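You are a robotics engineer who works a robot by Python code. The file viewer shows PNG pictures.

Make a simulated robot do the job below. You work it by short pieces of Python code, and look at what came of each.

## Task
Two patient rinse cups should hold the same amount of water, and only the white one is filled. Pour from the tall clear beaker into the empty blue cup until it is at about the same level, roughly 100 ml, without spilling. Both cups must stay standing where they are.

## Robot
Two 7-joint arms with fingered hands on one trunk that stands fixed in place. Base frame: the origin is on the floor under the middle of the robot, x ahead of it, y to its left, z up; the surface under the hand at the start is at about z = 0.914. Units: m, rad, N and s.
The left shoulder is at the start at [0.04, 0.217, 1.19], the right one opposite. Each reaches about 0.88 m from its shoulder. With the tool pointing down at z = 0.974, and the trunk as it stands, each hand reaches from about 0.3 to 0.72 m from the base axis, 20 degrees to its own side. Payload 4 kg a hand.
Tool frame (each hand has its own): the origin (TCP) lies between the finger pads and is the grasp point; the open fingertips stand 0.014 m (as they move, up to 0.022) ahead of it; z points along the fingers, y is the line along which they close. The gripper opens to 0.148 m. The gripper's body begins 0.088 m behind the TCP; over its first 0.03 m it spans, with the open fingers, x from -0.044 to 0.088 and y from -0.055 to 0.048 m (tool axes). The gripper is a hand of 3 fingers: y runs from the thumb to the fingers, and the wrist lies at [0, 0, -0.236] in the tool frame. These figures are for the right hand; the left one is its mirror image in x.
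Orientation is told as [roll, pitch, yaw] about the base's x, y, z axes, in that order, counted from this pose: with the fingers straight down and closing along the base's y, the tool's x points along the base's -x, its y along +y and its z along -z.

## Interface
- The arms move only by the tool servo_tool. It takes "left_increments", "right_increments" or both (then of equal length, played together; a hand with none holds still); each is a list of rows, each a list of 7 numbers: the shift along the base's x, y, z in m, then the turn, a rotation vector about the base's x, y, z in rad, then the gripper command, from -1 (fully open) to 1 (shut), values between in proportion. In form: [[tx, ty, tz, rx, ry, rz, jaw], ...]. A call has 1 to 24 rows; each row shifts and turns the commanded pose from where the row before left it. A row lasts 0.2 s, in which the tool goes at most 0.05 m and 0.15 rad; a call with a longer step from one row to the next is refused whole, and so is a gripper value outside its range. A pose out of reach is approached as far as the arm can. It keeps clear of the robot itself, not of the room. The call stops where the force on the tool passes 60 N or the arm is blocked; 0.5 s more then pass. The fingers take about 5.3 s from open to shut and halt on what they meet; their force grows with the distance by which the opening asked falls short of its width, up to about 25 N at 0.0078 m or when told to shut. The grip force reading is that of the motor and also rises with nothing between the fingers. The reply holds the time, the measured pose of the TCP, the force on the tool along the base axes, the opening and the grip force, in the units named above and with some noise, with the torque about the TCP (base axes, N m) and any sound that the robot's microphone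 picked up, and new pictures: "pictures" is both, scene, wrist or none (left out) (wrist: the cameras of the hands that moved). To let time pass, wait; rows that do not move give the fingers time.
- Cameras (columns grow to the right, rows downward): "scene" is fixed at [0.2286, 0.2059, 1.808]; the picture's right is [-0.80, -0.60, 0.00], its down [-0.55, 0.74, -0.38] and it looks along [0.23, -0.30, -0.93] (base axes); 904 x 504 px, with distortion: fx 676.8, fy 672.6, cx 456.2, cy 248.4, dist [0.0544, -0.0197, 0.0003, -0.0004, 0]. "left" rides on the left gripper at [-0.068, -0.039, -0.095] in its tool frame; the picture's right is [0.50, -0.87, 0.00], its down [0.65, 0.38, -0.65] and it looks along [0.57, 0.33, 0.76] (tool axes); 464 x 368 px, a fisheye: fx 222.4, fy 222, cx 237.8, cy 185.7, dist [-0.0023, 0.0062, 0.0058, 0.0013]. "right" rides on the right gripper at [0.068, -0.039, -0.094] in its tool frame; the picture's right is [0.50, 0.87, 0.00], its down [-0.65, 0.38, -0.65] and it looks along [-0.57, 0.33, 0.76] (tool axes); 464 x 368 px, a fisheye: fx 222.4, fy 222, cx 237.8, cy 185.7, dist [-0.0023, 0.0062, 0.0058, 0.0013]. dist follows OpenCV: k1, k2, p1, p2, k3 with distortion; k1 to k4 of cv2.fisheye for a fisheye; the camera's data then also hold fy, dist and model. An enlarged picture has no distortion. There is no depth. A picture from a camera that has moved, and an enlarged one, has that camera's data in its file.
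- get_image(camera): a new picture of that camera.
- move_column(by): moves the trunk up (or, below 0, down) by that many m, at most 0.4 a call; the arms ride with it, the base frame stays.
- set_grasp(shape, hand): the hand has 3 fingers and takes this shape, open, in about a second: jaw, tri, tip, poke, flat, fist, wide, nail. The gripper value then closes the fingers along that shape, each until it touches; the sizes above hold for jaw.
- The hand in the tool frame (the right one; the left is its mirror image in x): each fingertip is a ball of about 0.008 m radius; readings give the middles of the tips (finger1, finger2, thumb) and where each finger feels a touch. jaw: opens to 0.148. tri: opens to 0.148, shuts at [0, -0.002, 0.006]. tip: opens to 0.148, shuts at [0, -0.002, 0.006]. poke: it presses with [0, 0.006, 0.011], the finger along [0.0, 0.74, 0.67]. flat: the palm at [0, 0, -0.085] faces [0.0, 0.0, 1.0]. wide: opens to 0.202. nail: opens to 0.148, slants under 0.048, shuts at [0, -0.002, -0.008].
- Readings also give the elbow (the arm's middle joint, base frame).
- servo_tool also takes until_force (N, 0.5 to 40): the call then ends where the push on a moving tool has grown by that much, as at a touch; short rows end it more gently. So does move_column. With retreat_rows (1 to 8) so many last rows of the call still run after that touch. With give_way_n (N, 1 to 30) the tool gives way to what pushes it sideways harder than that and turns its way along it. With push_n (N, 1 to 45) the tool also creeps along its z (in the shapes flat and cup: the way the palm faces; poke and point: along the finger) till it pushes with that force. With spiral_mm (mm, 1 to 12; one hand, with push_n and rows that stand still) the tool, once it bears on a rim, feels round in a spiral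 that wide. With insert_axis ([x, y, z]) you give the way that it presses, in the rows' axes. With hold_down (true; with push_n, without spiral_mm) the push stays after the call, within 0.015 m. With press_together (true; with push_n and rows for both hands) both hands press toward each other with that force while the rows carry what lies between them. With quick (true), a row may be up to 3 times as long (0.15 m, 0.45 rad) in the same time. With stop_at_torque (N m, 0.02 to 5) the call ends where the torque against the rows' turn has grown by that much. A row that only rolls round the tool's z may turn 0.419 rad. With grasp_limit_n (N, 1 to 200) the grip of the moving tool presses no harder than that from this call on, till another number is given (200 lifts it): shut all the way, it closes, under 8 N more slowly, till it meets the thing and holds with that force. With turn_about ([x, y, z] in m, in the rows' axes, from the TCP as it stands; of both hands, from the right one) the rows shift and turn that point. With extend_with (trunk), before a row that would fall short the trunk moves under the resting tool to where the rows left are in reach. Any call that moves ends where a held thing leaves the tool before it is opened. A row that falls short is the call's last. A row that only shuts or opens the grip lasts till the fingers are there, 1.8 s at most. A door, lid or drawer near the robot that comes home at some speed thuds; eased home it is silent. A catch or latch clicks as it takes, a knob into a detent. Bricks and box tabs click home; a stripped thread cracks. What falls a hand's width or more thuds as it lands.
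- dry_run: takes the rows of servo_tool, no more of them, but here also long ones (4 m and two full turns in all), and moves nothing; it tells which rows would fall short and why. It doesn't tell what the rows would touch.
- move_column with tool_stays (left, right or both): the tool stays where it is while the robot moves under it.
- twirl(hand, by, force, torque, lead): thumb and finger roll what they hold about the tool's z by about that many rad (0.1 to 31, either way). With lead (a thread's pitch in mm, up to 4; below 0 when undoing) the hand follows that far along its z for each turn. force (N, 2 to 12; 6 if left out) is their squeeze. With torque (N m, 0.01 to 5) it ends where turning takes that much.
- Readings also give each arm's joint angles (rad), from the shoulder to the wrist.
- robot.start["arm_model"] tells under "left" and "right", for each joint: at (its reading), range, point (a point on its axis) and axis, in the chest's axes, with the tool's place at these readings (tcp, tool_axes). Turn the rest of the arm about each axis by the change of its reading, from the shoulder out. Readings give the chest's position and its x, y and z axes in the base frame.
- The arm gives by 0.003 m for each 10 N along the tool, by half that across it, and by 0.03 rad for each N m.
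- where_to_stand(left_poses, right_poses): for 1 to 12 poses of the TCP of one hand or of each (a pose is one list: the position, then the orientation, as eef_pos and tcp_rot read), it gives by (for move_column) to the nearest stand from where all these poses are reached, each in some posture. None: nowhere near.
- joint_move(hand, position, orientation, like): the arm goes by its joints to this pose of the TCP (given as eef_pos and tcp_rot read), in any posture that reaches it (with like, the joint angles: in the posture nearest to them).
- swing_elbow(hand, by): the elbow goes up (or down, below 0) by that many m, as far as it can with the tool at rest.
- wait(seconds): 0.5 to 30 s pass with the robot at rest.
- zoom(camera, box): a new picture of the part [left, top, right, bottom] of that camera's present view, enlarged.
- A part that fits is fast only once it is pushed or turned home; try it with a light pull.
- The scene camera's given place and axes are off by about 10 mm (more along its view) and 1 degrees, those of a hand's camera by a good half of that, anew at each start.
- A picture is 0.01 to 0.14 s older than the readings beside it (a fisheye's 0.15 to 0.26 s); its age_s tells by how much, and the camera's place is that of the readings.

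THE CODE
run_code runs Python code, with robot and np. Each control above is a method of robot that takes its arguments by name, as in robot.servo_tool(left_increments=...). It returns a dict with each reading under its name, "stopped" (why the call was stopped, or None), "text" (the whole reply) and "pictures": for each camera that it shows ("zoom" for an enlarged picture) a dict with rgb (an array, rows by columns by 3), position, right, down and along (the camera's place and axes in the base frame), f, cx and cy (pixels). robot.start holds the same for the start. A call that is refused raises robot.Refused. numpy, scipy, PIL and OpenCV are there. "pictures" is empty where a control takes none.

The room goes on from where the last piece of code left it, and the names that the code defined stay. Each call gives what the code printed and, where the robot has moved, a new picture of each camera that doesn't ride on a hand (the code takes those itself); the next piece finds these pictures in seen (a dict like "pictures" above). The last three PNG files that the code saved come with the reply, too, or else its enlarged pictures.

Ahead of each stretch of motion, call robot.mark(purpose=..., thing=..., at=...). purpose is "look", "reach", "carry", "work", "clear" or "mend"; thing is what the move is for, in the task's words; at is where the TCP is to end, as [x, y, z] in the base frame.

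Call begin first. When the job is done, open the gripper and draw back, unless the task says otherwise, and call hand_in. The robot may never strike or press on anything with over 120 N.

Request:
begin()

```text
The code runs in /workdir/runs/start0.
t: 0.0
left_eef_pos: [0.4032, 0.2057, 1.248]
left_tcp_rot: [-0.001, 0.001, 0.002]
left_contact_force: [-0.9, -0.1, -0.9]
left_torque: [-0.01, -0.03, 0.0]
left_grip_width: 0.1478
left_grip_force: 0.1
left_shape: jaw
left_fingertips: [[-0.0712, 0.0409, 0.0064], [0.0706, 0.0407, 0.0065], [-0.0004, -0.0819, 0.0053]]
left_joint angles: [2.339, 0.703, -1.684, 1.749, -1.778, 2.325, -1.326]
left_elbow: [0.2569, 0.4323, 1.3932]
right_eef_pos: [0.5006, -0.1467, 1.226]
right_tcp_rot: [0.001, 0.003, 0.001]
right_contact_force: [0.0, 0.3, 0.2]
right_torque: [0.0, 0.01, -0.01]
right_grip_width: 0.1481
right_grip_force: 0.1
right_shape: jaw
right_fingertips: [[0.07, 0.0404, 0.0062], [-0.0711, 0.0413, 0.0065], [0.0001, -0.0823, 0.0062]]
right_joint angles: [2.189, 0.454, -1.705, 1.388, -1.871, 2.271, 1.707]
right_elbow: [0.3198, -0.35, 1.3854]
trunk travel left (down, up): [-0.361, 0.145]
chest position: [0.0052, -0.0001, 1.1895]
chest axes: [[1.0, 0.0, -0.0043], [0.0, 1.0, -0.0004], [0.0043, 0.0004, 1.0]]
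at 0 s; pictures: scene
```

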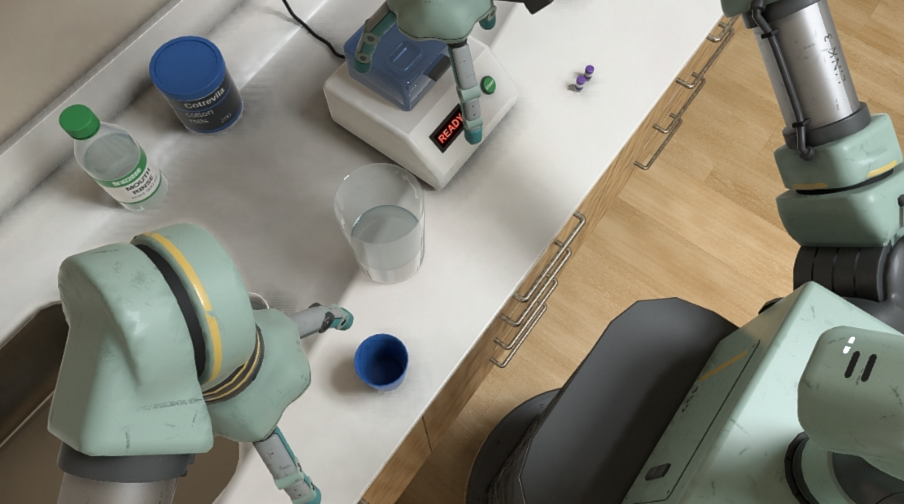

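```python
import cv2, json
from PIL import Image
def save(p,name,s=1):
    im=Image.fromarray(p['rgb'])
    if s!=1: im=im.resize((int(im.width*s),int(im.height*s)),Image.LANCZOS)
    im.save(name)
print(robot.start.keys())
print(robot.start['arm_model'])
L0=robot.get_image(camera='left')['pictures']['left']
R0=robot.get_image(camera='right')['pictures']['right']
S0=robot.get_image(camera='scene')['pictures']['scene']
for p in (L0,R0,S0): print({k:v for k,v in p.items() if k!='rgb'})
save(L0,'L0.png',2);save(R0,'R0.png',2)
Z=robot.zoom(camera='scene',box=[220,140,480,420])['pictures']['zoom']
print({k:v for k,v in Z.items() if k!='rgb'},Z['rgb'].shape)
save(Z,'Z0.png')
```

```text
dict_keys(['stopped', 'text', 't', 'left_eef_pos', 'left_tcp_rot', 'left_contact_force', 'left_torque', 'left_grip_width', 'left_grip_force', 'left_shape', 'left_fingertips', 'left_joint angles', 'left_elbow', 'right_eef_pos', 'right_tcp_rot', 'right_contact_force', 'right_torque', 'right_grip_width', 'right_grip_force', 'right_shape', 'right_fingertips', 'right_joint angles', 'right_elbow', 'trunk travel left (down, up)', 'chest position', 'chest axes', 'pictures', 'arm_model'])
{'left': {'at': [2.33804, 0.70302, -1.68459, 1.7483, -1.77849, 2.32425, -1.32575], 'range': [[-1.15192, 2.96706], [-0.40143, 2.56563], [-2.56563, 2.56563], [0.03491, 2.51327], [-2.86234, 2.86234], [-2.86234, 2.86234], [-3.00197, 3.00197]], 'point': [[0.0349, 0.146, 0.001], [0.0349, 0.2161, 0.0011], [0.0948, 0.2869, 0.0594], [0.2508, 0.4294, 0.2064], [0.3085, 0.368, 0.2478], [0.3906, 0.2055, 0.2981], [0.391, 0.2055, 0.2431]], 'axis': [[0.0, -1.0, -0.0004], [-0.6973, -0.0003, 0.7168], [-0.5468, -0.6464, -0.5322], [0.6401, 0.087, -0.7633], [-0.4346, 0.8603, -0.2665], [0.2052, 0.8404, 0.5016], [-0.0079, 0.0002, 1.0]], 'slides':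 [False, False, False, False, False, False, False], 'tcp': [0.3924, 0.2055, 0.0625], 'tool_axes': [[-1.0, -0.0012, -0.0079], [-0.0012, 1.0, -0.0002], [0.0079, -0.0002, -1.0]]}, 'right': {'at': [2.18952, 0.45431, -1.70571, 1.38754, -1.87029, 2.27032, 1.70763], 'range': [[-1.15192, 2.96706], [-0.40143, 2.56563], [-2.56563, 2.56563], [0.03491, 2.51327], [-2.86234, 2.86234], [-2.86234, 2.86234], [-3.00197, 3.00197]], 'point': [[0.0349, -0.1468, 0.0009], [0.0349, -0.217, 0.0009], [0.1148, -0.2651, 0.0583], [0.3144, -0.3506, 0.1967], [0.3831, -0.2977, 0.2325], [0.4884, -0.1475, 0.2775], [0.4888, -0.1474, 0.2225]], 'axis': [[0.0, -1.0, -0.0004], [0.5835, 0.0003, -0.8121], [0.7298, -0.439, 0.5241], [-0.5302, 0.1206, 0.8392], [0.5574, 0.7955, 0.2379], [-0.1144, 0.8584, -0.5], [0.0076, 0.0012, -1.0]], 'slides': [False, False, False, False, False, False, False], 'tcp': [0.4902, -0.1472, 0.0418], 'tool_axes': [[-1.0, -0.0001, -0.0076], [-0.0001, 1.0, 0.0012], [0.0076, 0.0012, -1.0]]}}
{'position': array([0.4694, 0.1669, 1.3427]), 'right': array([-4.981e-01, -8.670e-01,  4.000e-04]), 'down': array([-0.6559,  0.3772,  0.6538]), 'along': array([-0.567 ,  0.3254, -0.7567]), 'f': 222.4, 'cx': 237.8, 'cy': 185.7, 'fy': 222.0, 'dist': array([-0.0023,  0.0062,  0.0058,  0.0013]), 'model': 'fisheye', 'age_s': 0.221}
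{'position': array([ 0.4345, -0.1864,  1.3213]), 'right': array([-5.003e-01,  8.659e-01,  3.000e-04]), 'down': array([0.6559, 0.3786, 0.653 ]), 'along': array([ 0.5653,  0.3268, -0.7574]), 'f': 222.4, 'cx': 237.8, 'cy': 185.7, 'fy': 222.0, 'dist': array([-0.0023,  0.0062,  0.0058,  0.0013]), 'model': 'fisheye', 'age_s': 0.225}
{'position': array([0.2286, 0.2059, 1.808 ]), 'right': array([-0.8008, -0.5989,  0.    ]), 'down': array([-0.5546,  0.7416, -0.3775]), 'along': array([ 0.2261, -0.3023, -0.926 ]), 'f': 676.8, 'cx': 456.2, 'cy': 248.4, 'fy': 672.6, 'dist': array([ 0.0544, -0.0197,  0.0003, -0.0004,  0.    ]), 'model': 'radial', 'age_s': 0.1}
{'position': array([0.2286, 0.2059, 1.808 ]), 'right': array([-0.8008, -0.5989,  0.    ]), 'down': array([-0.5546,  0.7416, -0.3775]), 'along': array([ 0.2261, -0.3023, -0.926 ]), 'f': 1219.9, 'cx': 641.8, 'cy': 196.3, 'age_s': 0.1} (506, 904, 3)
at 0 s; pictures: L0.png, R0.png, Z0.png
```

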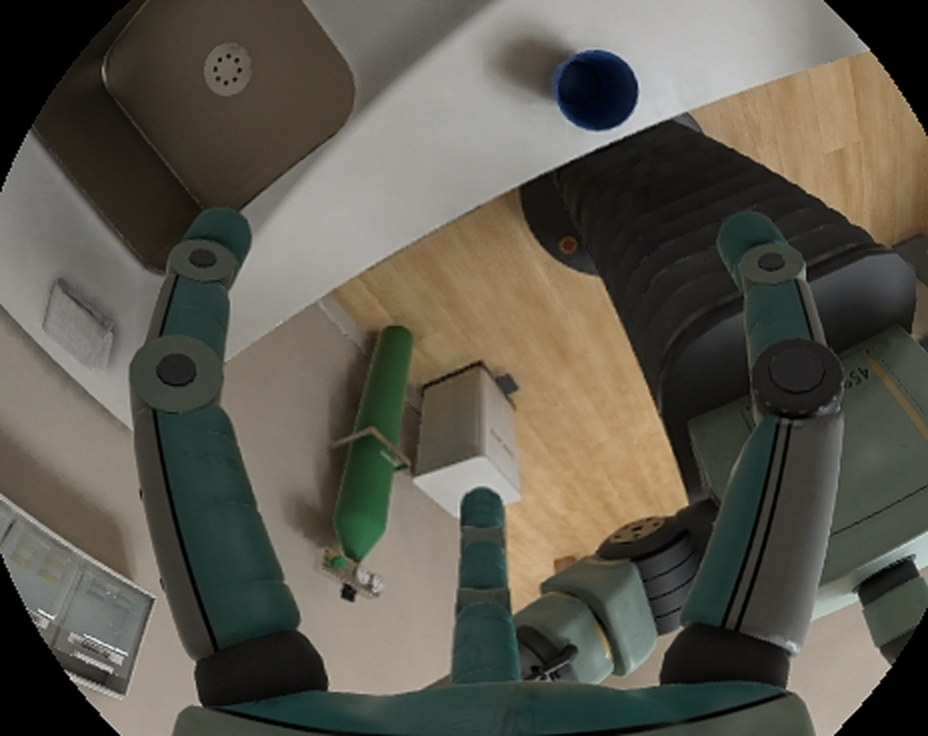

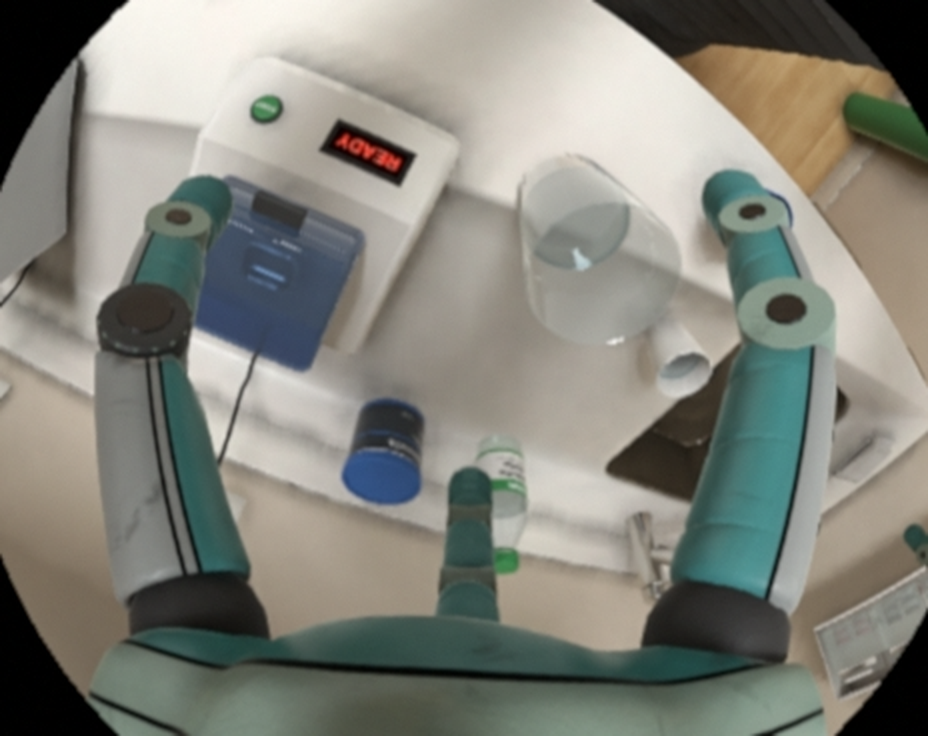

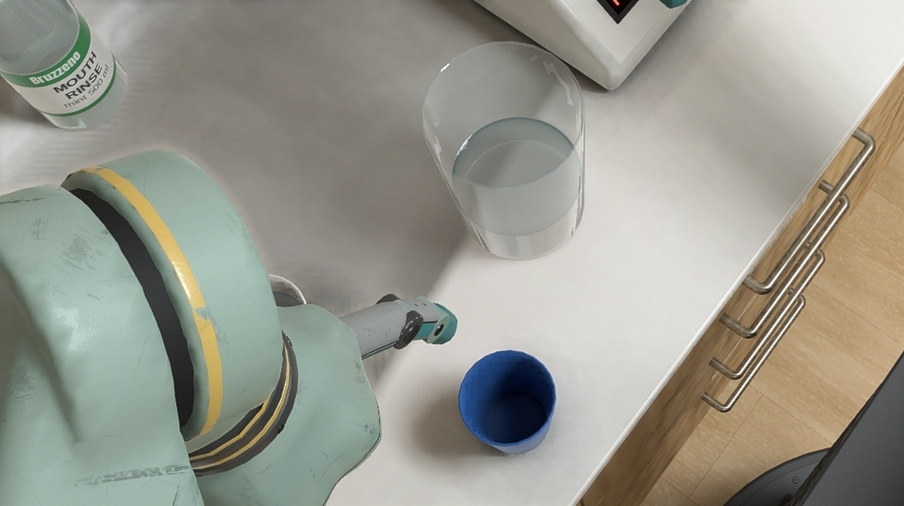

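```python
def zoom(cam,box):
    return robot.zoom(camera=cam,box=box)['pictures']['zoom']
ZB=zoom('scene',[260,155,500,290]); save(ZB,'ZB.png',1.5)
ZC=zoom('scene',[306,320,457,404]); save(ZC,'ZC.png',1.5)
ZR=zoom('right',[245,65,405,205]); save(ZR,'ZR.png',2)
for p in (ZB,ZC,ZR): print({k:v for k,v in p.items() if k!='rgb'},p['rgb'].shape)
```

```text
{'position': array([0.2286, 0.2059, 1.808 ]), 'right': array([-0.8008, -0.5989,  0.    ]), 'down': array([-0.5546,  0.7416, -0.3775]), 'along': array([ 0.2261, -0.3023, -0.926 ]), 'f': 2525.8, 'cx': 734.5, 'cy': 350.3, 'age_s': 0.1} (506, 904, 3)
{'position': array([0.2286, 0.2059, 1.808 ]), 'right': array([-0.8008, -0.5989,  0.    ]), 'down': array([-0.5546,  0.7416, -0.3775]), 'along': array([ 0.2261, -0.3023, -0.926 ]), 'f': 4065.7, 'cx': 899.0, 'cy': -431.1, 'age_s': 0.1} (506, 904, 3)
{'position': array([ 0.4345, -0.1864,  1.3213]), 'right': array([-5.003e-01,  8.659e-01,  3.000e-04]), 'down': array([0.6559, 0.3786, 0.653 ]), 'along': array([ 0.5653,  0.3268, -0.7574]), 'f': 448.2, 'cx': -14.7, 'cy': 380.6, 'age_s': 0.225} (464, 464, 3)
at 0 s; pictures: ZB.png, ZC.png, ZR.png
```

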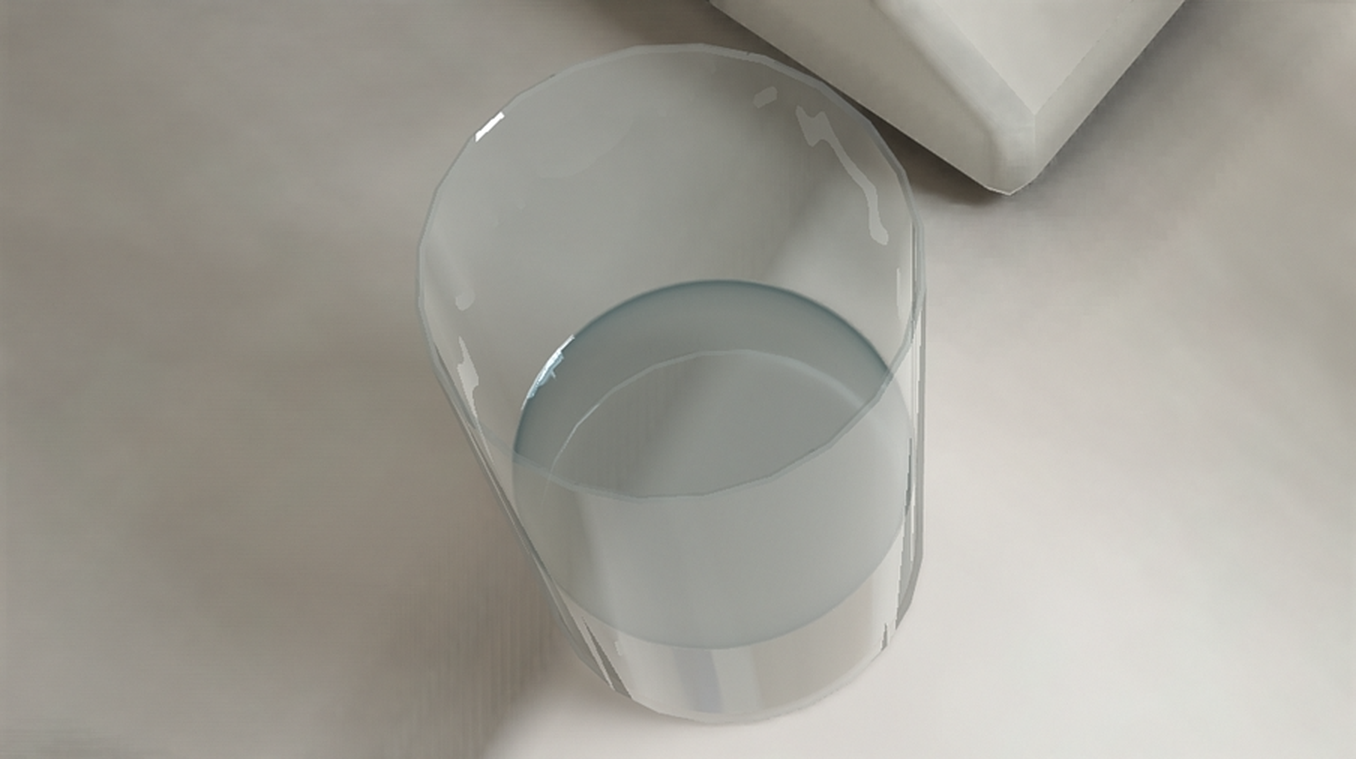

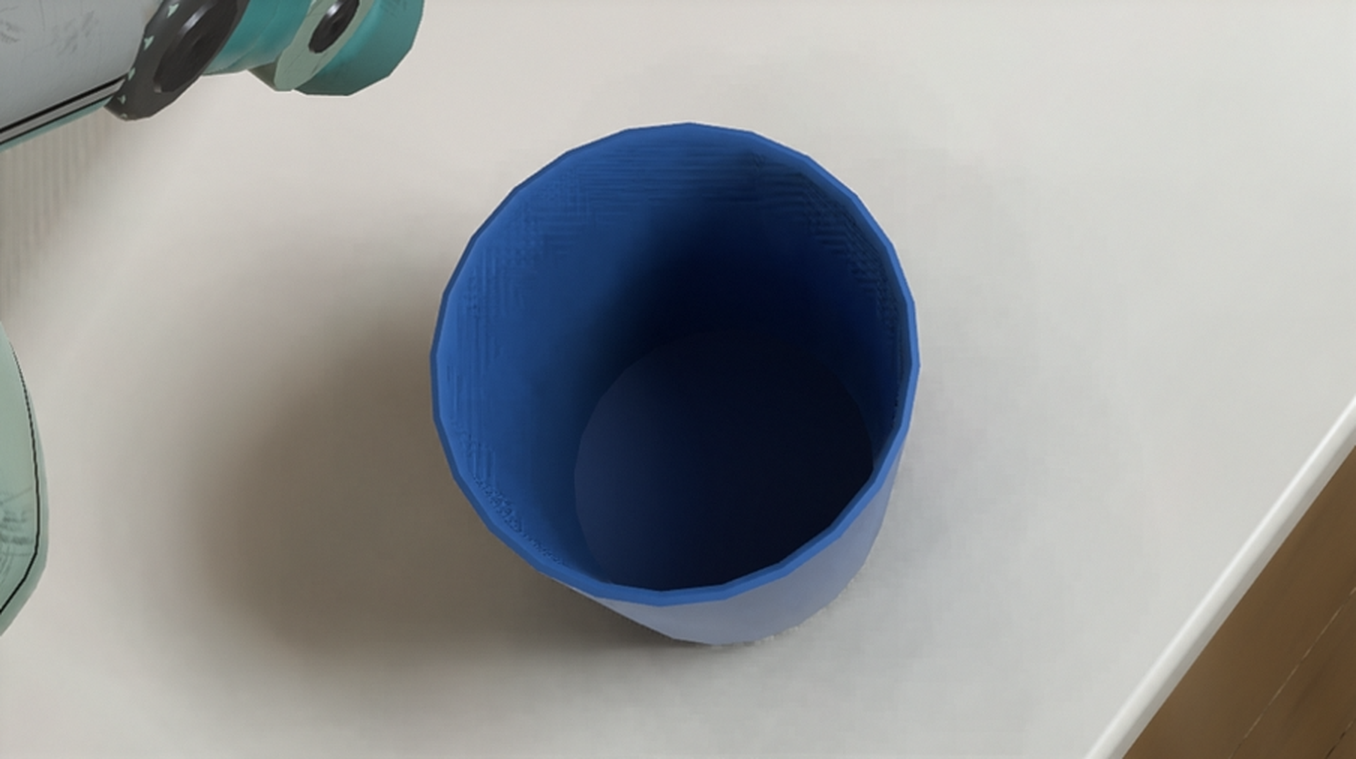

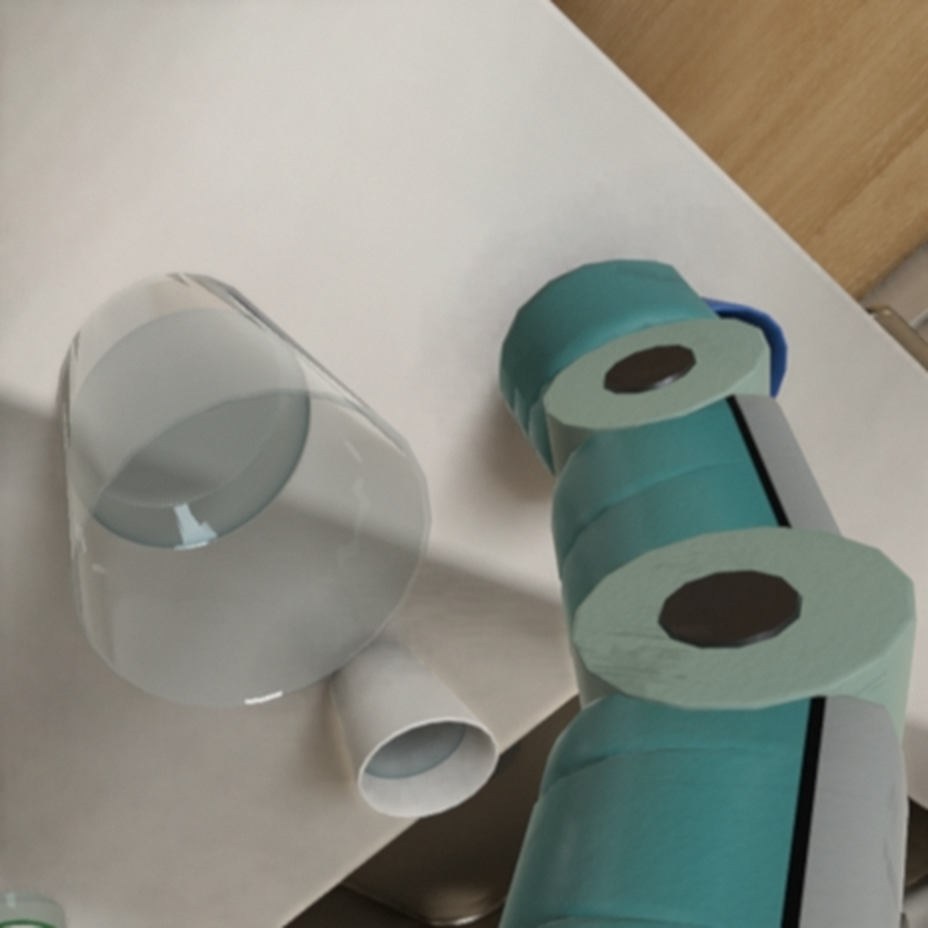

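```python
from scipy.optimize import least_squares
from scipy.spatial.transform import Rotation as Rot
def ray(p,uv):
    uv=np.atleast_2d(np.array(uv,float))
    fx=p['f'];fy=p.get('fy',fx)
    K=np.array([[fx,0,p['cx']],[0,fy,p['cy']],[0,0,1]])
    m=p.get('model')
    if m=='fisheye': n=cv2.fisheye.undistortPoints(uv.reshape(-1,1,2),K,np.array(p['dist'],float)).reshape(-1,2)
    elif m=='radial': n=cv2.undistortPoints(uv.reshape(-1,1,2),K,np.array(p['dist'],float)).reshape(-1,2)
    else: n=(uv-[p['cx'],p['cy']])/[fx,fy]
    d=n[:,:1]*p['right']+n[:,1:]*p['down']+p['along']
    return d/np.linalg.norm(d,axis=1,keepdims=True)
def onz(p,uv,z):
    d=ray(p,uv); t=(z-p['position'][2])/d[:,2]
    return p['position']+d*t[:,None]
def proj(p,X):
    X=np.atleast_2d(X)-p['position']
    c=np.stack([X@p['right'],X@p['down'],X@p['along']],1)
    fx=p['f'];fy=p.get('fy',fx)
    K=np.array([[fx,0,p['cx']],[0,fy,p['cy']],[0,0,1]])
    m=p.get('model')
    if m=='fisheye':
        r=np.hypot(c[:,0],c[:,1]);th=np.arctan2(r,c[:,2]);k=p['dist']
        td=th*(1+k[0]*th**2+k[1]*th**4+k[2]*th**6+k[3]*th**8)
        return np.stack([fx*td*c[:,0]/r+p['cx'],fy*td*c[:,1]/r+p['cy']],1)
    if m=='radial':
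        return cv2.projectPoints(c.reshape(-1,1,3),np.zeros(3),np.zeros(3),K,np.array(p['dist'],float))[0].reshape(-1,2)
    return c[:,:2]/c[:,2:]*[fx,fy]+[p['cx'],p['cy']]
def circ(P):
    A=np.c_[2*P[:,:2],np.ones(len(P))];b=(P[:,:2]**2).sum(1)
    s=np.linalg.lstsq(A,b,rcond=None)[0];r=np.sqrt(s[2]+s[0]**2+s[1]**2)
    return np.r_[s[:2],r,np.std(np.linalg.norm(P[:,:2]-s[:2],axis=1))].round(4)
def un(pts,s): return (np.array(pts,float)+0.5)/s-0.5
rimB_S=un([(697,43),(622,49),(552,74),(488,116),(440,183),(418,250),(417,305),(432,362),(467,426),(520,463),(575,490),(642,502),(710,496),(780,475),(840,438),(888,386),(916,330),(927,270),(915,200),(880,135),(830,88),(765,57)],1.5)
watB_S=un([(720,279),(650,289),(575,336),(530,395),(512,460),(520,525),(560,590),(620,631),(710,649),(790,636),(860,592),(905,515),(910,430),(885,365),(840,317),(780,287)],1.5)
botB_S=un([(735,724),(680,718),(630,700),(590,665),(790,715),(840,690),(885,652),(912,610)],1.5)
botBin_S=un([(730,350),(670,358),(610,392),(570,435),(550,480),(800,362),(860,398)],1.5)
rimB_R=un([(431,515),(425,470),(400,436),(355,405),(295,390),(235,396),(170,425),(115,470),(82,530),(74,585),(85,640),(120,680),(180,704),(245,706),(310,685),(370,642),(412,585)],2)
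watB_R=un([(311,405),(295,350),(260,318),(210,307),(150,322),(100,363),(72,420),(70,470),(92,518),(130,542),(180,548),(240,528),(285,480)],2)
botB_R=un([(180,272),(140,279),(100,305),(70,345),(215,279)],2)
for z in (1.04,1.06,1.08,1.10,1.12,1.14): print('rim',z,circ(onz(ZB,rimB_S,z)),circ(onz(ZR,rimB_R,z)))
for z in (0.94,0.96,0.97,0.98,1.0): print('wat',z,circ(onz(ZB,watB_S,z)),circ(onz(ZR,watB_R,z)))
for z in (0.914,0.92): print('bot',z,circ(onz(ZB,np.r_[botB_S,botBin_S],z)),circ(onz(ZB,botB_S,z)),circ(onz(ZR,botB_R,z)))
rimC_S=un([(690,122),(625,130),(567,151),(514,188),(471,237),(443,294),(430,356),(433,418),(452,477),(488,529),(537,570),(597,596),(661,606),(726,599),(787,577),(840,538),(882,488),(909,430),(920,366),(915,302),(894,245),(859,195),(811,155),(753,131)],1.5)
botCin_S=un([(575,480),(580,430),(605,385),(650,348),(585,540),(605,575),(870,430),(845,385)],1.5)
botC_S=un([(680,640),(720,645),(760,641),(800,625),(835,600),(862,565)],1.5)
ZL=zoom('left',[265,15,335,75]); save(ZL,'ZL.png',2)
for z in (0.97,0.98,0.99,1.0,1.01): print('cuprim',z,circ(onz(ZC,rimC_S,z)))
print(circ(onz(ZC,botCin_S,0.917)),circ(onz(ZC,botC_S,0.914)))
ZW=zoom('right',[310,148,370,205]); save(ZW,'ZW.png',2)
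```

```text
rim 1.04 [ 5.316e-01 -3.700e-02  5.750e-02  3.000e-04] [ 5.193e-01 -2.620e-02  6.090e-02  5.000e-04]
rim 1.06 [ 5.237e-01 -3.070e-02  5.600e-02  3.000e-04] [ 5.132e-01 -3.760e-02  5.650e-02  4.000e-04]
rim 1.08 [ 5.158e-01 -2.440e-02  5.450e-02  3.000e-04] [ 5.072e-01 -4.900e-02  5.220e-02  4.000e-04]
rim 1.1 [ 5.08e-01 -1.80e-02  5.30e-02  3.00e-04] [ 5.012e-01 -6.040e-02  4.790e-02  4.000e-04]
rim 1.12 [ 5.001e-01 -1.170e-02  5.150e-02  3.000e-04] [ 4.952e-01 -7.180e-02  4.360e-02  3.000e-04]
rim 1.14 [ 4.922e-01 -5.400e-03  5.000e-02  3.000e-04] [ 4.891e-01 -8.310e-02  3.920e-02  3.000e-04]
wat 0.94 [ 5.284e-01 -3.340e-02  5.020e-02  4.000e-04] [ 0.5144 -0.0331  0.0514  0.0007]
wat 0.96 [ 5.215e-01 -2.790e-02  4.910e-02  4.000e-04] [ 0.5102 -0.0412  0.0487  0.0007]
wat 0.97 [ 5.181e-01 -2.510e-02  4.850e-02  4.000e-04] [ 0.5081 -0.0452  0.0474  0.0007]
wat 0.98 [ 5.146e-01 -2.230e-02  4.790e-02  4.000e-04] [ 0.506  -0.0492  0.046   0.0006]
wat 1.0 [ 5.077e-01 -1.680e-02  4.670e-02  4.000e-04] [ 0.5018 -0.0572  0.0433  0.0006]
bot 0.914 [ 0.5209 -0.0279  0.0508  0.0008] [ 5.186e-01 -2.620e-02  4.860e-02  2.000e-04] [ 5.076e-01 -4.600e-02  4.610e-02  1.000e-04]
bot 0.92 [ 0.519  -0.0264  0.0505  0.0008] [ 5.167e-01 -2.470e-02  4.820e-02  2.000e-04] [ 5.065e-01 -4.810e-02  4.540e-02  1.000e-04]
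cuprim 0.97 [4.176e-01 1.095e-01 3.410e-02 1.000e-04]
cuprim 0.98 [4.154e-01 1.106e-01 3.370e-02 1.000e-04]
cuprim 0.99 [4.131e-01 1.118e-01 3.330e-02 1.000e-04]
cuprim 1.0 [4.109e-01 1.129e-01 3.290e-02 1.000e-04]
cuprim 1.01 [4.086e-01 1.141e-01 3.250e-02 1.000e-04]
[4.133e-01 1.123e-01 2.210e-02 2.000e-04] [0.4121 0.1131 0.0231 0.    ]
at 0 s; pictures: ZL.png, ZW.png
```

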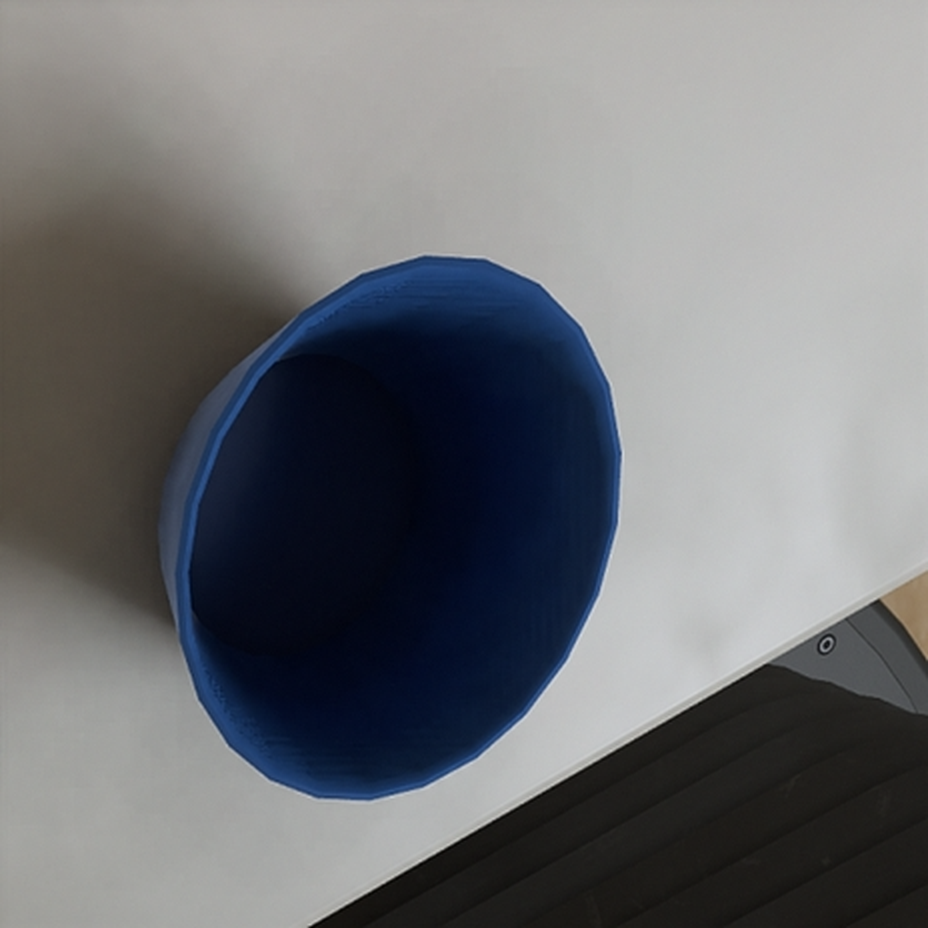

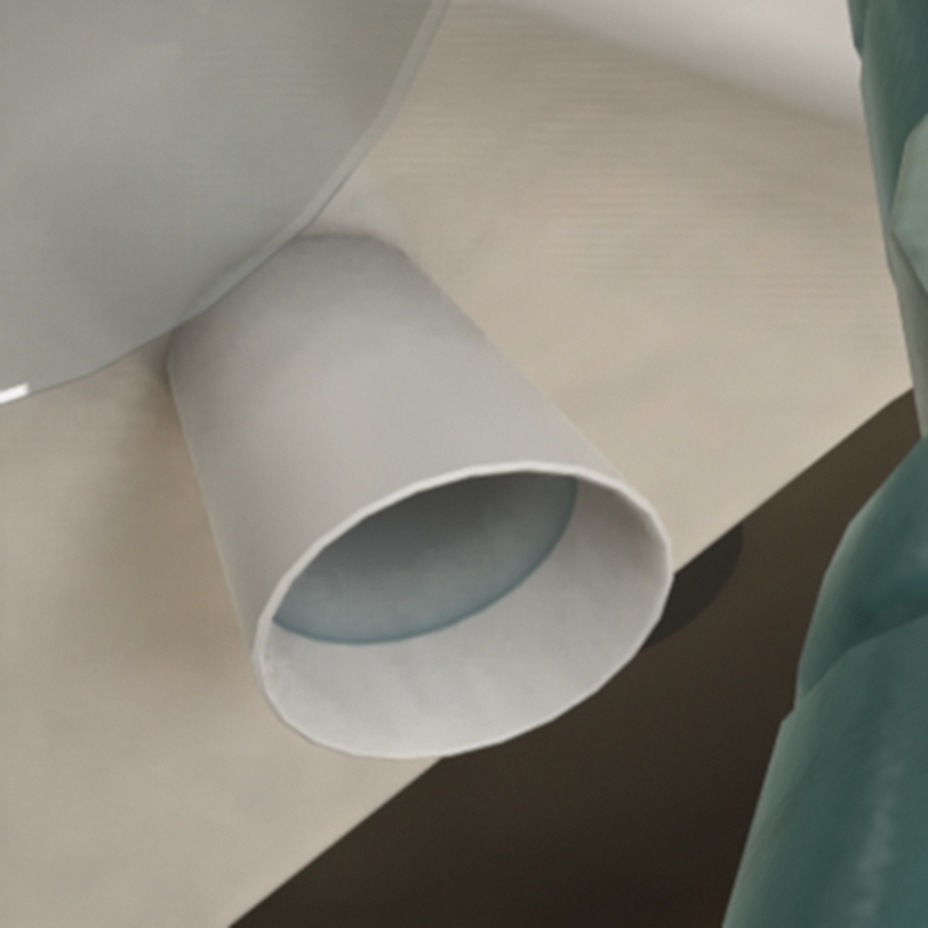

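```python
np.set_printoptions(suppress=True,precision=4,linewidth=150)
rimC_L=un([(425,255),(485,259),(540,283),(583,326),(610,386),(622,455),(618,530),(599,605),(568,670),(526,724),(477,764),(424,791),(370,801),(319,798),(272,780),(232,746),(200,701),(180,641),(175,574),(187,500),(212,431),(253,367),(306,311),(363,273)],2)
for z in (0.97,0.98,0.99,1.0,1.01): print('cuprim',z,circ(onz(ZL,rimC_L,z)),circ(onz(ZC,rimC_S,z)))
botCin_L=un([(300,353),(345,360),(390,390),(413,440),(410,510),(380,580),(335,628),(270,653),(220,642)],2)
print(circ(onz(ZL,botCin_L,0.917)))
rimW_R=un([(253,660),(260,615),(290,567),(345,519),(420,481),(520,462),(590,470),(645,500),(673,555),(668,600),(635,655),(570,710),(490,747),(410,759),(330,750),(275,712)],2)
watW_R=un([(277,622),(310,638),(360,645),(420,637),(480,612),(530,575),(565,530),(578,490)],2)
botW_R=un([(166,365),(172,335),(310,237),(350,233),(390,243),(405,254)],2)
for z in (0.97,0.98,0.99,1.0,1.01): print('wrim',z,circ(onz(ZW,rimW_R,z)))
for z in (0.95,0.96,0.965,0.97,0.975,0.98): print('wwat',z,circ(onz(ZW,watW_R,z)))
print(circ(onz(ZW,botW_R,0.914)))
R00=np.diag([-1.,1,-1])
def Rtool(rpy): return Rot.from_euler('xyz',rpy).as_matrix()@R00
def rpy_of(R): return Rot.from_matrix(R@R00.T).as_euler('xyz')
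def tips(r,h):
    return np.array(r[h+'_eef_pos'])+np.array(r[h+'_fingertips'])@Rtool(r[h+'_tcp_rot']).T
def mark(p,X,name,s=1.5,rad=None):
    im=cv2.resize(p['rgb'],None,fx=s,fy=s,interpolation=cv2.INTER_CUBIC)
    for x,uv in zip(np.atleast_2d(X),proj(p,X)):
        u=(uv+0.5)*s-0.5
        if np.all(np.abs(u)<5000):
            cv2.circle(im,(int(round(u[0])),int(round(u[1]))),1,(255,0,0),-1)
            if rad: cv2.circle(im,(int(round(u[0])),int(round(u[1]))),int(rad*p['f']*s/((x-p['position'])@p['along'])),(255,0,0),1)
    Image.fromarray(im).save(name)
ZF1=zoom('scene',[320,20,540,160]);ZF2=zoom('scene',[200,280,420,504])
T=np.r_[tips(robot.start,'left'),tips(robot.start,'right')]
print(T)
mark(ZF1,T,'a.png',rad=0.008);mark(ZF2,T,'b.png',rad=0.008)
```

```text
cuprim 0.97 [0.3985 0.094  0.0354 0.0003] [0.4176 0.1095 0.0341 0.0001]
cuprim 0.98 [0.4004 0.0959 0.0345 0.0003] [0.4154 0.1106 0.0337 0.0001]
cuprim 0.99 [0.4023 0.0979 0.0335 0.0002] [0.4131 0.1118 0.0333 0.0001]
cuprim 1.0 [0.4042 0.0998 0.0326 0.0002] [0.4109 0.1129 0.0329 0.0001]
cuprim 1.01 [0.4061 0.1018 0.0316 0.0002] [0.4086 0.1141 0.0325 0.0001]
[0.4042 0.0986 0.0219 0.0004]
wrim 0.97 [0.5827 0.1741 0.0348 0.0002]
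wrim 0.98 [0.5785 0.1638 0.0338 0.0002]
wrim 0.99 [0.5743 0.1536 0.0329 0.0002]
wrim 1.0 [0.5701 0.1433 0.0319 0.0002]
wrim 1.01 [0.5659 0.1331 0.0309 0.0002]
wwat 0.95 [0.5805 0.1692 0.0286 0.0001]
wwat 0.96 [0.5765 0.1596 0.0278 0.0001]
wwat 0.965 [0.5746 0.1548 0.0275 0.0001]
wwat 0.97 [0.5726 0.15   0.0271 0.0001]
wwat 0.975 [0.5707 0.1452 0.0267 0.0001]
wwat 0.98 [0.5687 0.1405 0.0263 0.0001]
[0.5736 0.1518 0.024  0.0002]
[[ 0.4743  0.2467  1.2415]
 [ 0.3325  0.2463  1.2415]
 [ 0.4038  0.1238  1.2428]
 [ 0.4305 -0.1064  1.2201]
 [ 0.5716 -0.1053  1.2193]
 [ 0.5006 -0.229   1.2197]]
at 0 s; pictures: a.png, b.png
```

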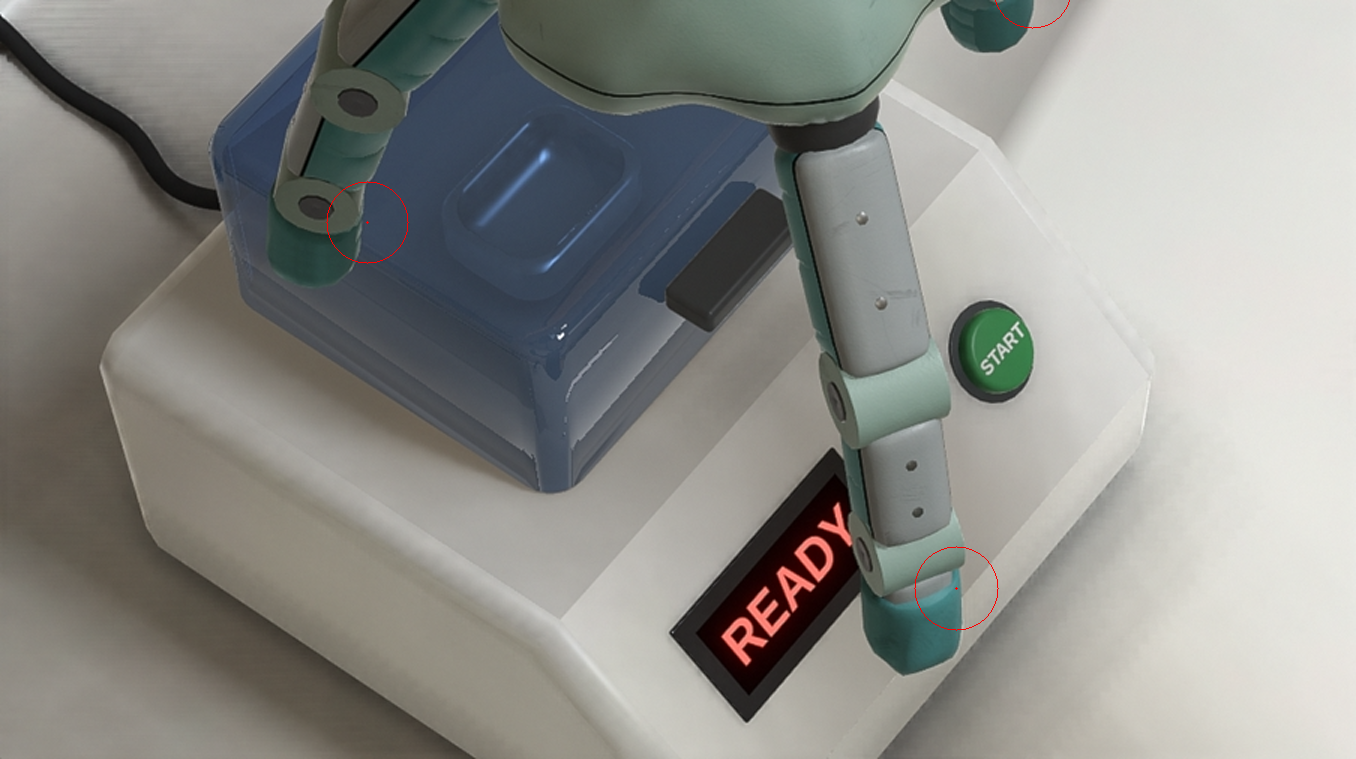

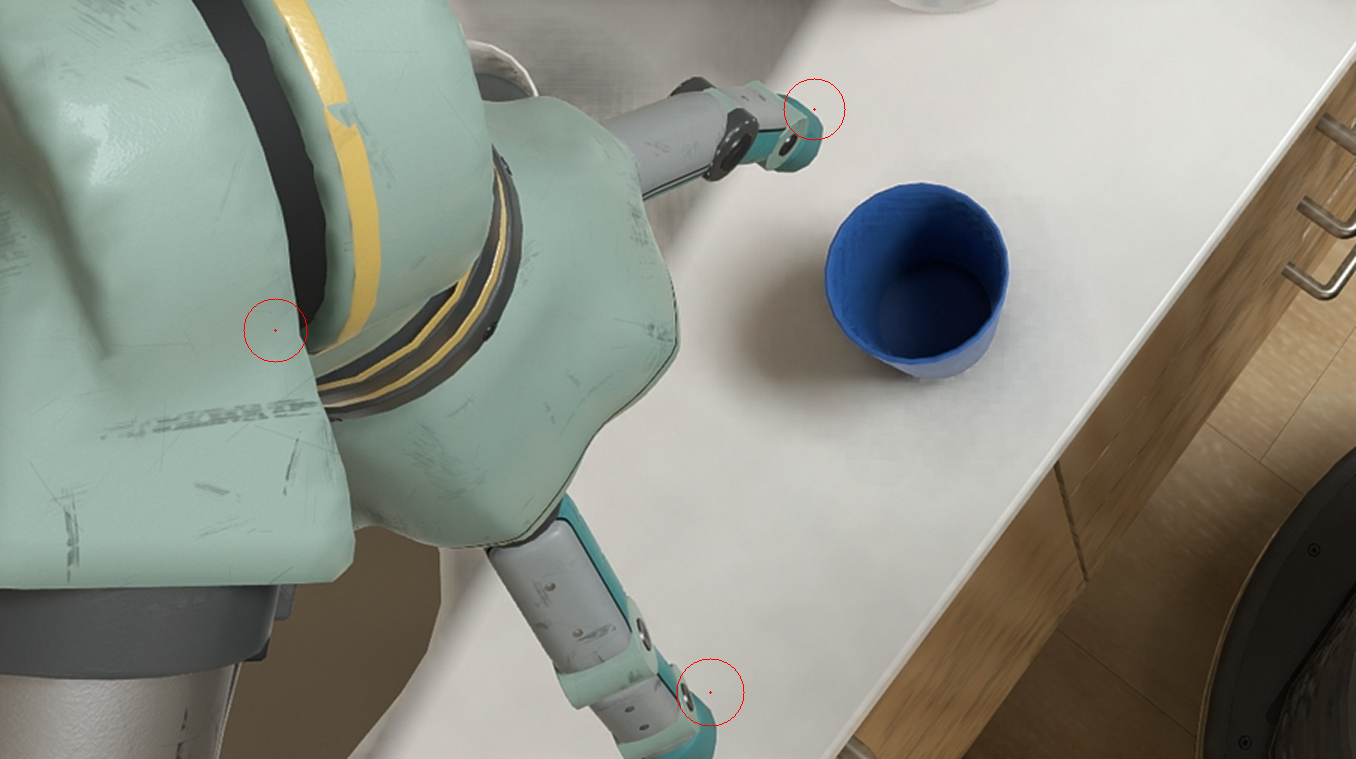

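```python
def adj(p,d):
    q=dict(p);B=np.stack([p['right'],p['down'],p['along']],1)
    B2=B@Rot.from_rotvec(d[3:]).as_matrix()
    q['position']=p['position']+B@d[:3];q['right'],q['down'],q['along']=B2.T
    return q
def cres(p,pts,c,z,r):
    P=onz(p,pts,z);return (np.linalg.norm(P[:,:2]-c,axis=1)-r)
names=['bx','by','bzr','brr','bzw','brw','brb','cx','cy','czr','crr','crb','crbi','wx','wy','wzw','wrw','zt']
x0=np.r_[np.zeros(18),.51,-.04,1.07,.055,.96,.048,.048,.404,.099,.994,.033,.023,.022,.57,.15,.968,.027,.914]
def res(x):
    s,l,r=x[:6],x[6:12],x[12:18];v=dict(zip(names,x[18:]));zt=v['zt']
    b=[v['bx'],v['by']];c=[v['cx'],v['cy']];w=[v['wx'],v['wy']]
    o=[s[:3]/[.007,.007,.012],s[3:]/.012,l[:3]/.004,l[3:]/.007,r[:3]/.004,r[3:]/.007,[(zt-.914)/.002]]
    e=.0007
    o+=[cres(adj(ZB,s),rimB_S,b,v['bzr'],v['brr'])/e,cres(adj(ZR,r),rimB_R,b,v['bzr'],v['brr'])/e,
        cres(adj(ZB,s),watB_S,b,v['bzw'],v['brw'])/e,cres(adj(ZR,r),watB_R,b,v['bzw'],v['brw'])/e/1.5,
        cres(adj(ZB,s),botB_S,b,zt,v['brb'])/e,cres(adj(ZR,r),botB_R,b,zt,v['brb'])/e,
        cres(adj(ZC,s),rimC_S,c,v['czr'],v['crr'])/e,cres(adj(ZL,l),rimC_L,c,v['czr'],v['crr'])/e,
        cres(adj(ZC,s),botC_S,c,zt,v['crb'])/e,cres(adj(ZC,s),botCin_S,c,zt+.003,v['crbi'])/e,cres(adj(ZL,l),botCin_L,c,zt+.003,v['crbi'])/e,
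        cres(adj(ZW,r),rimW_R,w,v['czr'],v['crr'])/e,cres(adj(ZW,r),watW_R,w,v['wzw'],v['wrw'])/e,cres(adj(ZW,r),botW_R,w,zt,v['crb'])/e]
    o+=[((proj(adj(ZF1,s),T[3:6])-un([(912,628),(314,246),(988,12)],1.5))/6).ravel(),((proj(adj(ZF2,s),T[[2,1]])-un([(792,140),(686,738)],1.5))/5).ravel()]
    return np.concatenate(o)
sol=least_squares(res,x0,x_scale=0.01)
sd=np.sqrt(np.diag(np.linalg.inv(sol.jac.T@sol.jac)))
print(sol.cost,sol.x[:18].reshape(3,6))
for n,a,b in zip(names,sol.x[18:],sd[18:]): print(n,round(a,4),round(b,4))
dS,dL,dR=sol.x[:6],sol.x[6:12],sol.x[12:18]
Sa=adj(S0,dS)
print('machine bottom corner',onz(Sa,[(439,190),(333,120)],0.914))
print('edge',onz(Sa,[(360,500),(500,310),(720,20)],0.914))
print('bottle',onz(Sa,[(143,188)],0.914),'can',onz(Sa,[(210,105)],0.914),'caps',onz(Sa,[(583,82)],0.914))
def tri(obs):
    A=np.zeros((3,3));b=np.zeros(3)
    for p,uv in obs:
        d=ray(p,uv)[0];M=np.eye(3)-np.outer(d,d);A+=M;b+=M@p['position']
    X=np.linalg.solve(A,b)
    return X,[np.round(proj(p,X)[0]-np.array(uv).ravel(),1) for p,uv in obs]
Ra=adj(R0,dR);Za=adj(ZF1,dS)
print('start',tri([(Za,un([(997,348)],1.5)),(Ra,un([(265,108)],2))]))
print('ready',tri([(Za,un([(790,585)],1.5)),(Ra,un([(368,153)],2))]))
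print('lid corner',tri([(Za,un([(552,335)],1.5)),(Ra,un([(362,232)],2))]))
print('body corner',tri([(Za,un([(560,620)],1.5)),(Ra,un([(425,215)],2))]))
print('body rear corner',tri([(Za,un([(108,350)],1.5)),(Ra,un([(355,352)],2))]))
print('body front corner',tri([(adj(ZB,dS),un([(1020,125)],1.5)),(Ra,un([(456,137)],2))]))
```

```text
28.936922314838757 [[ 0.0004 -0.0083  0.0057 -0.0021  0.0107  0.0052]
 [-0.0056 -0.0068 -0.0032 -0.0063  0.0032  0.0006]
 [ 0.0023  0.0064 -0.0002 -0.0047 -0.0016 -0.001 ]]
bx 0.5146 0.0014
by -0.0381 0.0012
bzr 1.0739 0.0024
brr 0.0546 0.0003
bzw 0.9678 0.0027
brw 0.0483 0.0003
brb 0.0484 0.0008
cx 0.4102 0.0012
cy 0.1003 0.0011
czr 0.9934 0.0018
crr 0.0331 0.0002
crb 0.0239 0.0004
crbi 0.0219 0.0002
wx 0.5798 0.002
wy 0.1601 0.0025
wzw 0.9696 0.0021
wrw 0.0275 0.0008
zt 0.9142 0.0019
machine bottom corner [[ 0.518  -0.1581  0.914 ]
 [ 0.7206 -0.1579  0.914 ]]
edge [[ 0.3391  0.2418  0.914 ]
 [ 0.3398 -0.0596  0.914 ]
 [ 0.3356 -0.6801  0.914 ]]
bottle [[0.8646 0.0957 0.914 ]] can [[ 0.888  -0.0659  0.914 ]] caps [[ 0.4501 -0.446   0.914 ]]
start (array([ 0.5411, -0.31  ,  0.9853]), [array([-2.2, -1.1]), array([ 0.1, -0.6])])
ready (array([ 0.5414, -0.2172,  0.9867]), [array([-2.5, -1.6]), array([ 0.2, -0.7])])
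lid corner (array([ 0.5789, -0.1913,  1.0741]), [array([28.2, 28.2]), array([-4.9,  9.8])])
body corner (array([ 0.5606, -0.1564,  1.0229]), [array([11.2,  8.9]), array([-1.5,  3.3])])
body rear corner (array([ 0.7123, -0.1554,  1.011 ]), [array([2.2, 5. ]), array([-0.8,  0.8])])
body front corner (array([ 0.5101, -0.1605,  0.9559]), [array([9.4, 3.9]), array([-0.5,  2.2])])
at 0 s; pictures: none, as the robot has not moved
```

```python
def totool(p,r,h):
    R=Rtool(r[h+'_tcp_rot']);t=np.array(r[h+'_eef_pos']);q=dict(p)
    q['position']=R.T@(p['position']-t)
    for k in ('right','down','along'): q[k]=R.T@p[k]
    return q
def fing(p,az,pts,off):
    e=np.array([np.cos(az),np.sin(az),0]);n=np.array([-e[1],e[0],0])
    if n@p['position']<0:n=-n
    d=ray(p,pts);t=(np.array(off)-n@p['position'])/(d@n);P=p['position']+d*t[:,None]
    return np.c_[P@e,P[:,2]]
for pp in (R0,Ra):
    q=totool(pp,robot.start,'right');print(q['position'])
    print(fing(q,np.radians(-90),un([(202,197),(178,216),(145,313),(200,615)],2),[0,.01,.011,0]).tolist())
    print(fing(q,np.radians(30),un([(730,193),(752,211),(786,308),(720,620)],2),[0,.01,.011,0]).tolist())
for pp in (L0,adj(L0,dL)):
    q=totool(pp,robot.start,'left');print(q['position'])
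    print(fing(q,np.radians(150),un([(222,232),(201,258),(176,369),(262,668)],2),[0,.01,.011,0]))
    print(fing(q,np.radians(-90),un([(748,236),(772,261),(797,373),(725,660)],2),[0,.01,.011,0]))
mark(L0,T[:3],'a.png',2);mark(R0,T[3:],'b.png',2)
# volume against tilt
H=0.160;tb=0.004;ri0=0.0461;ri1=0.0528
def rin(h): return ri0+(ri1-ri0)*h/H
def Vkeep(th):
    h=np.linspace(tb,H,800);r=rin(h);u=np.clip((ri1-(H-h)/np.tan(th))/r,-1,1)
    return np.trapezoid(r*r*(np.arccos(u)-u*np.sqrt(1-u*u)),h)*1e6
def Vup(l):
    h=np.linspace(tb,l,200);return np.trapezoid(np.pi*rin(h)**2,h)*1e6
print(Vup(0.0537),[(a,round(Vkeep(np.radians(a)))) for a in range(56,78,2)])
```

```text
[ 0.0664 -0.0395 -0.0951]
[[0.09346397563782285, 0.017848165673452543], [0.08496083179956404, -0.011106925348941754], [0.07193359293601628, -0.04333271507455353], [0.044453896750357935, -0.08197635705068317]]
[[0.0886519361011459, 0.027237388935980364], [0.0806915744678133, -0.003367944655649796], [0.0678776311736793, -0.038811876193396565], [0.03800156185824827, -0.08072086883640749]]
[ 0.0635 -0.0352 -0.0994]
[[0.08627032964831843, 0.007458019592527357], [0.07792025134442201, -0.020523752351473565], [0.06572721397081083, -0.050792870596948675], [0.03989329257572463, -0.0871646719424723]]
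[[0.08364195844222952, 0.012810171317575308], [0.07590997877884409, -0.016433296766132977], [0.06445112474881275, -0.048525754220102114], [0.03757452366624522, -0.08632802539508866]]
[-0.066  -0.039  -0.0947]
[[ 0.0774  0.0064]
 [ 0.0703 -0.0208]
 [ 0.0591 -0.0505]
 [ 0.0325 -0.086 ]]
[[ 0.0811  0.0005]
 [ 0.0742 -0.0252]
 [ 0.0626 -0.0534]
 [ 0.0387 -0.0864]]
[-0.075  -0.0378 -0.0927]
[[ 0.0869  0.0128]
 [ 0.08   -0.0148]
 [ 0.0684 -0.0461]
 [ 0.0405 -0.0839]]
[[ 0.0853  0.0141]
 [ 0.0784 -0.013 ]
 [ 0.0652 -0.0452]
 [ 0.0375 -0.0837]]
349.5000146076304 [(56, 578), (58, 533), (60, 485), (62, 437), (64, 390), (66, 343), (68, 298), (70, 255), (72, 214), (74, 175), (76, 139)]
at 0 s; pictures: a.png, b.png
```

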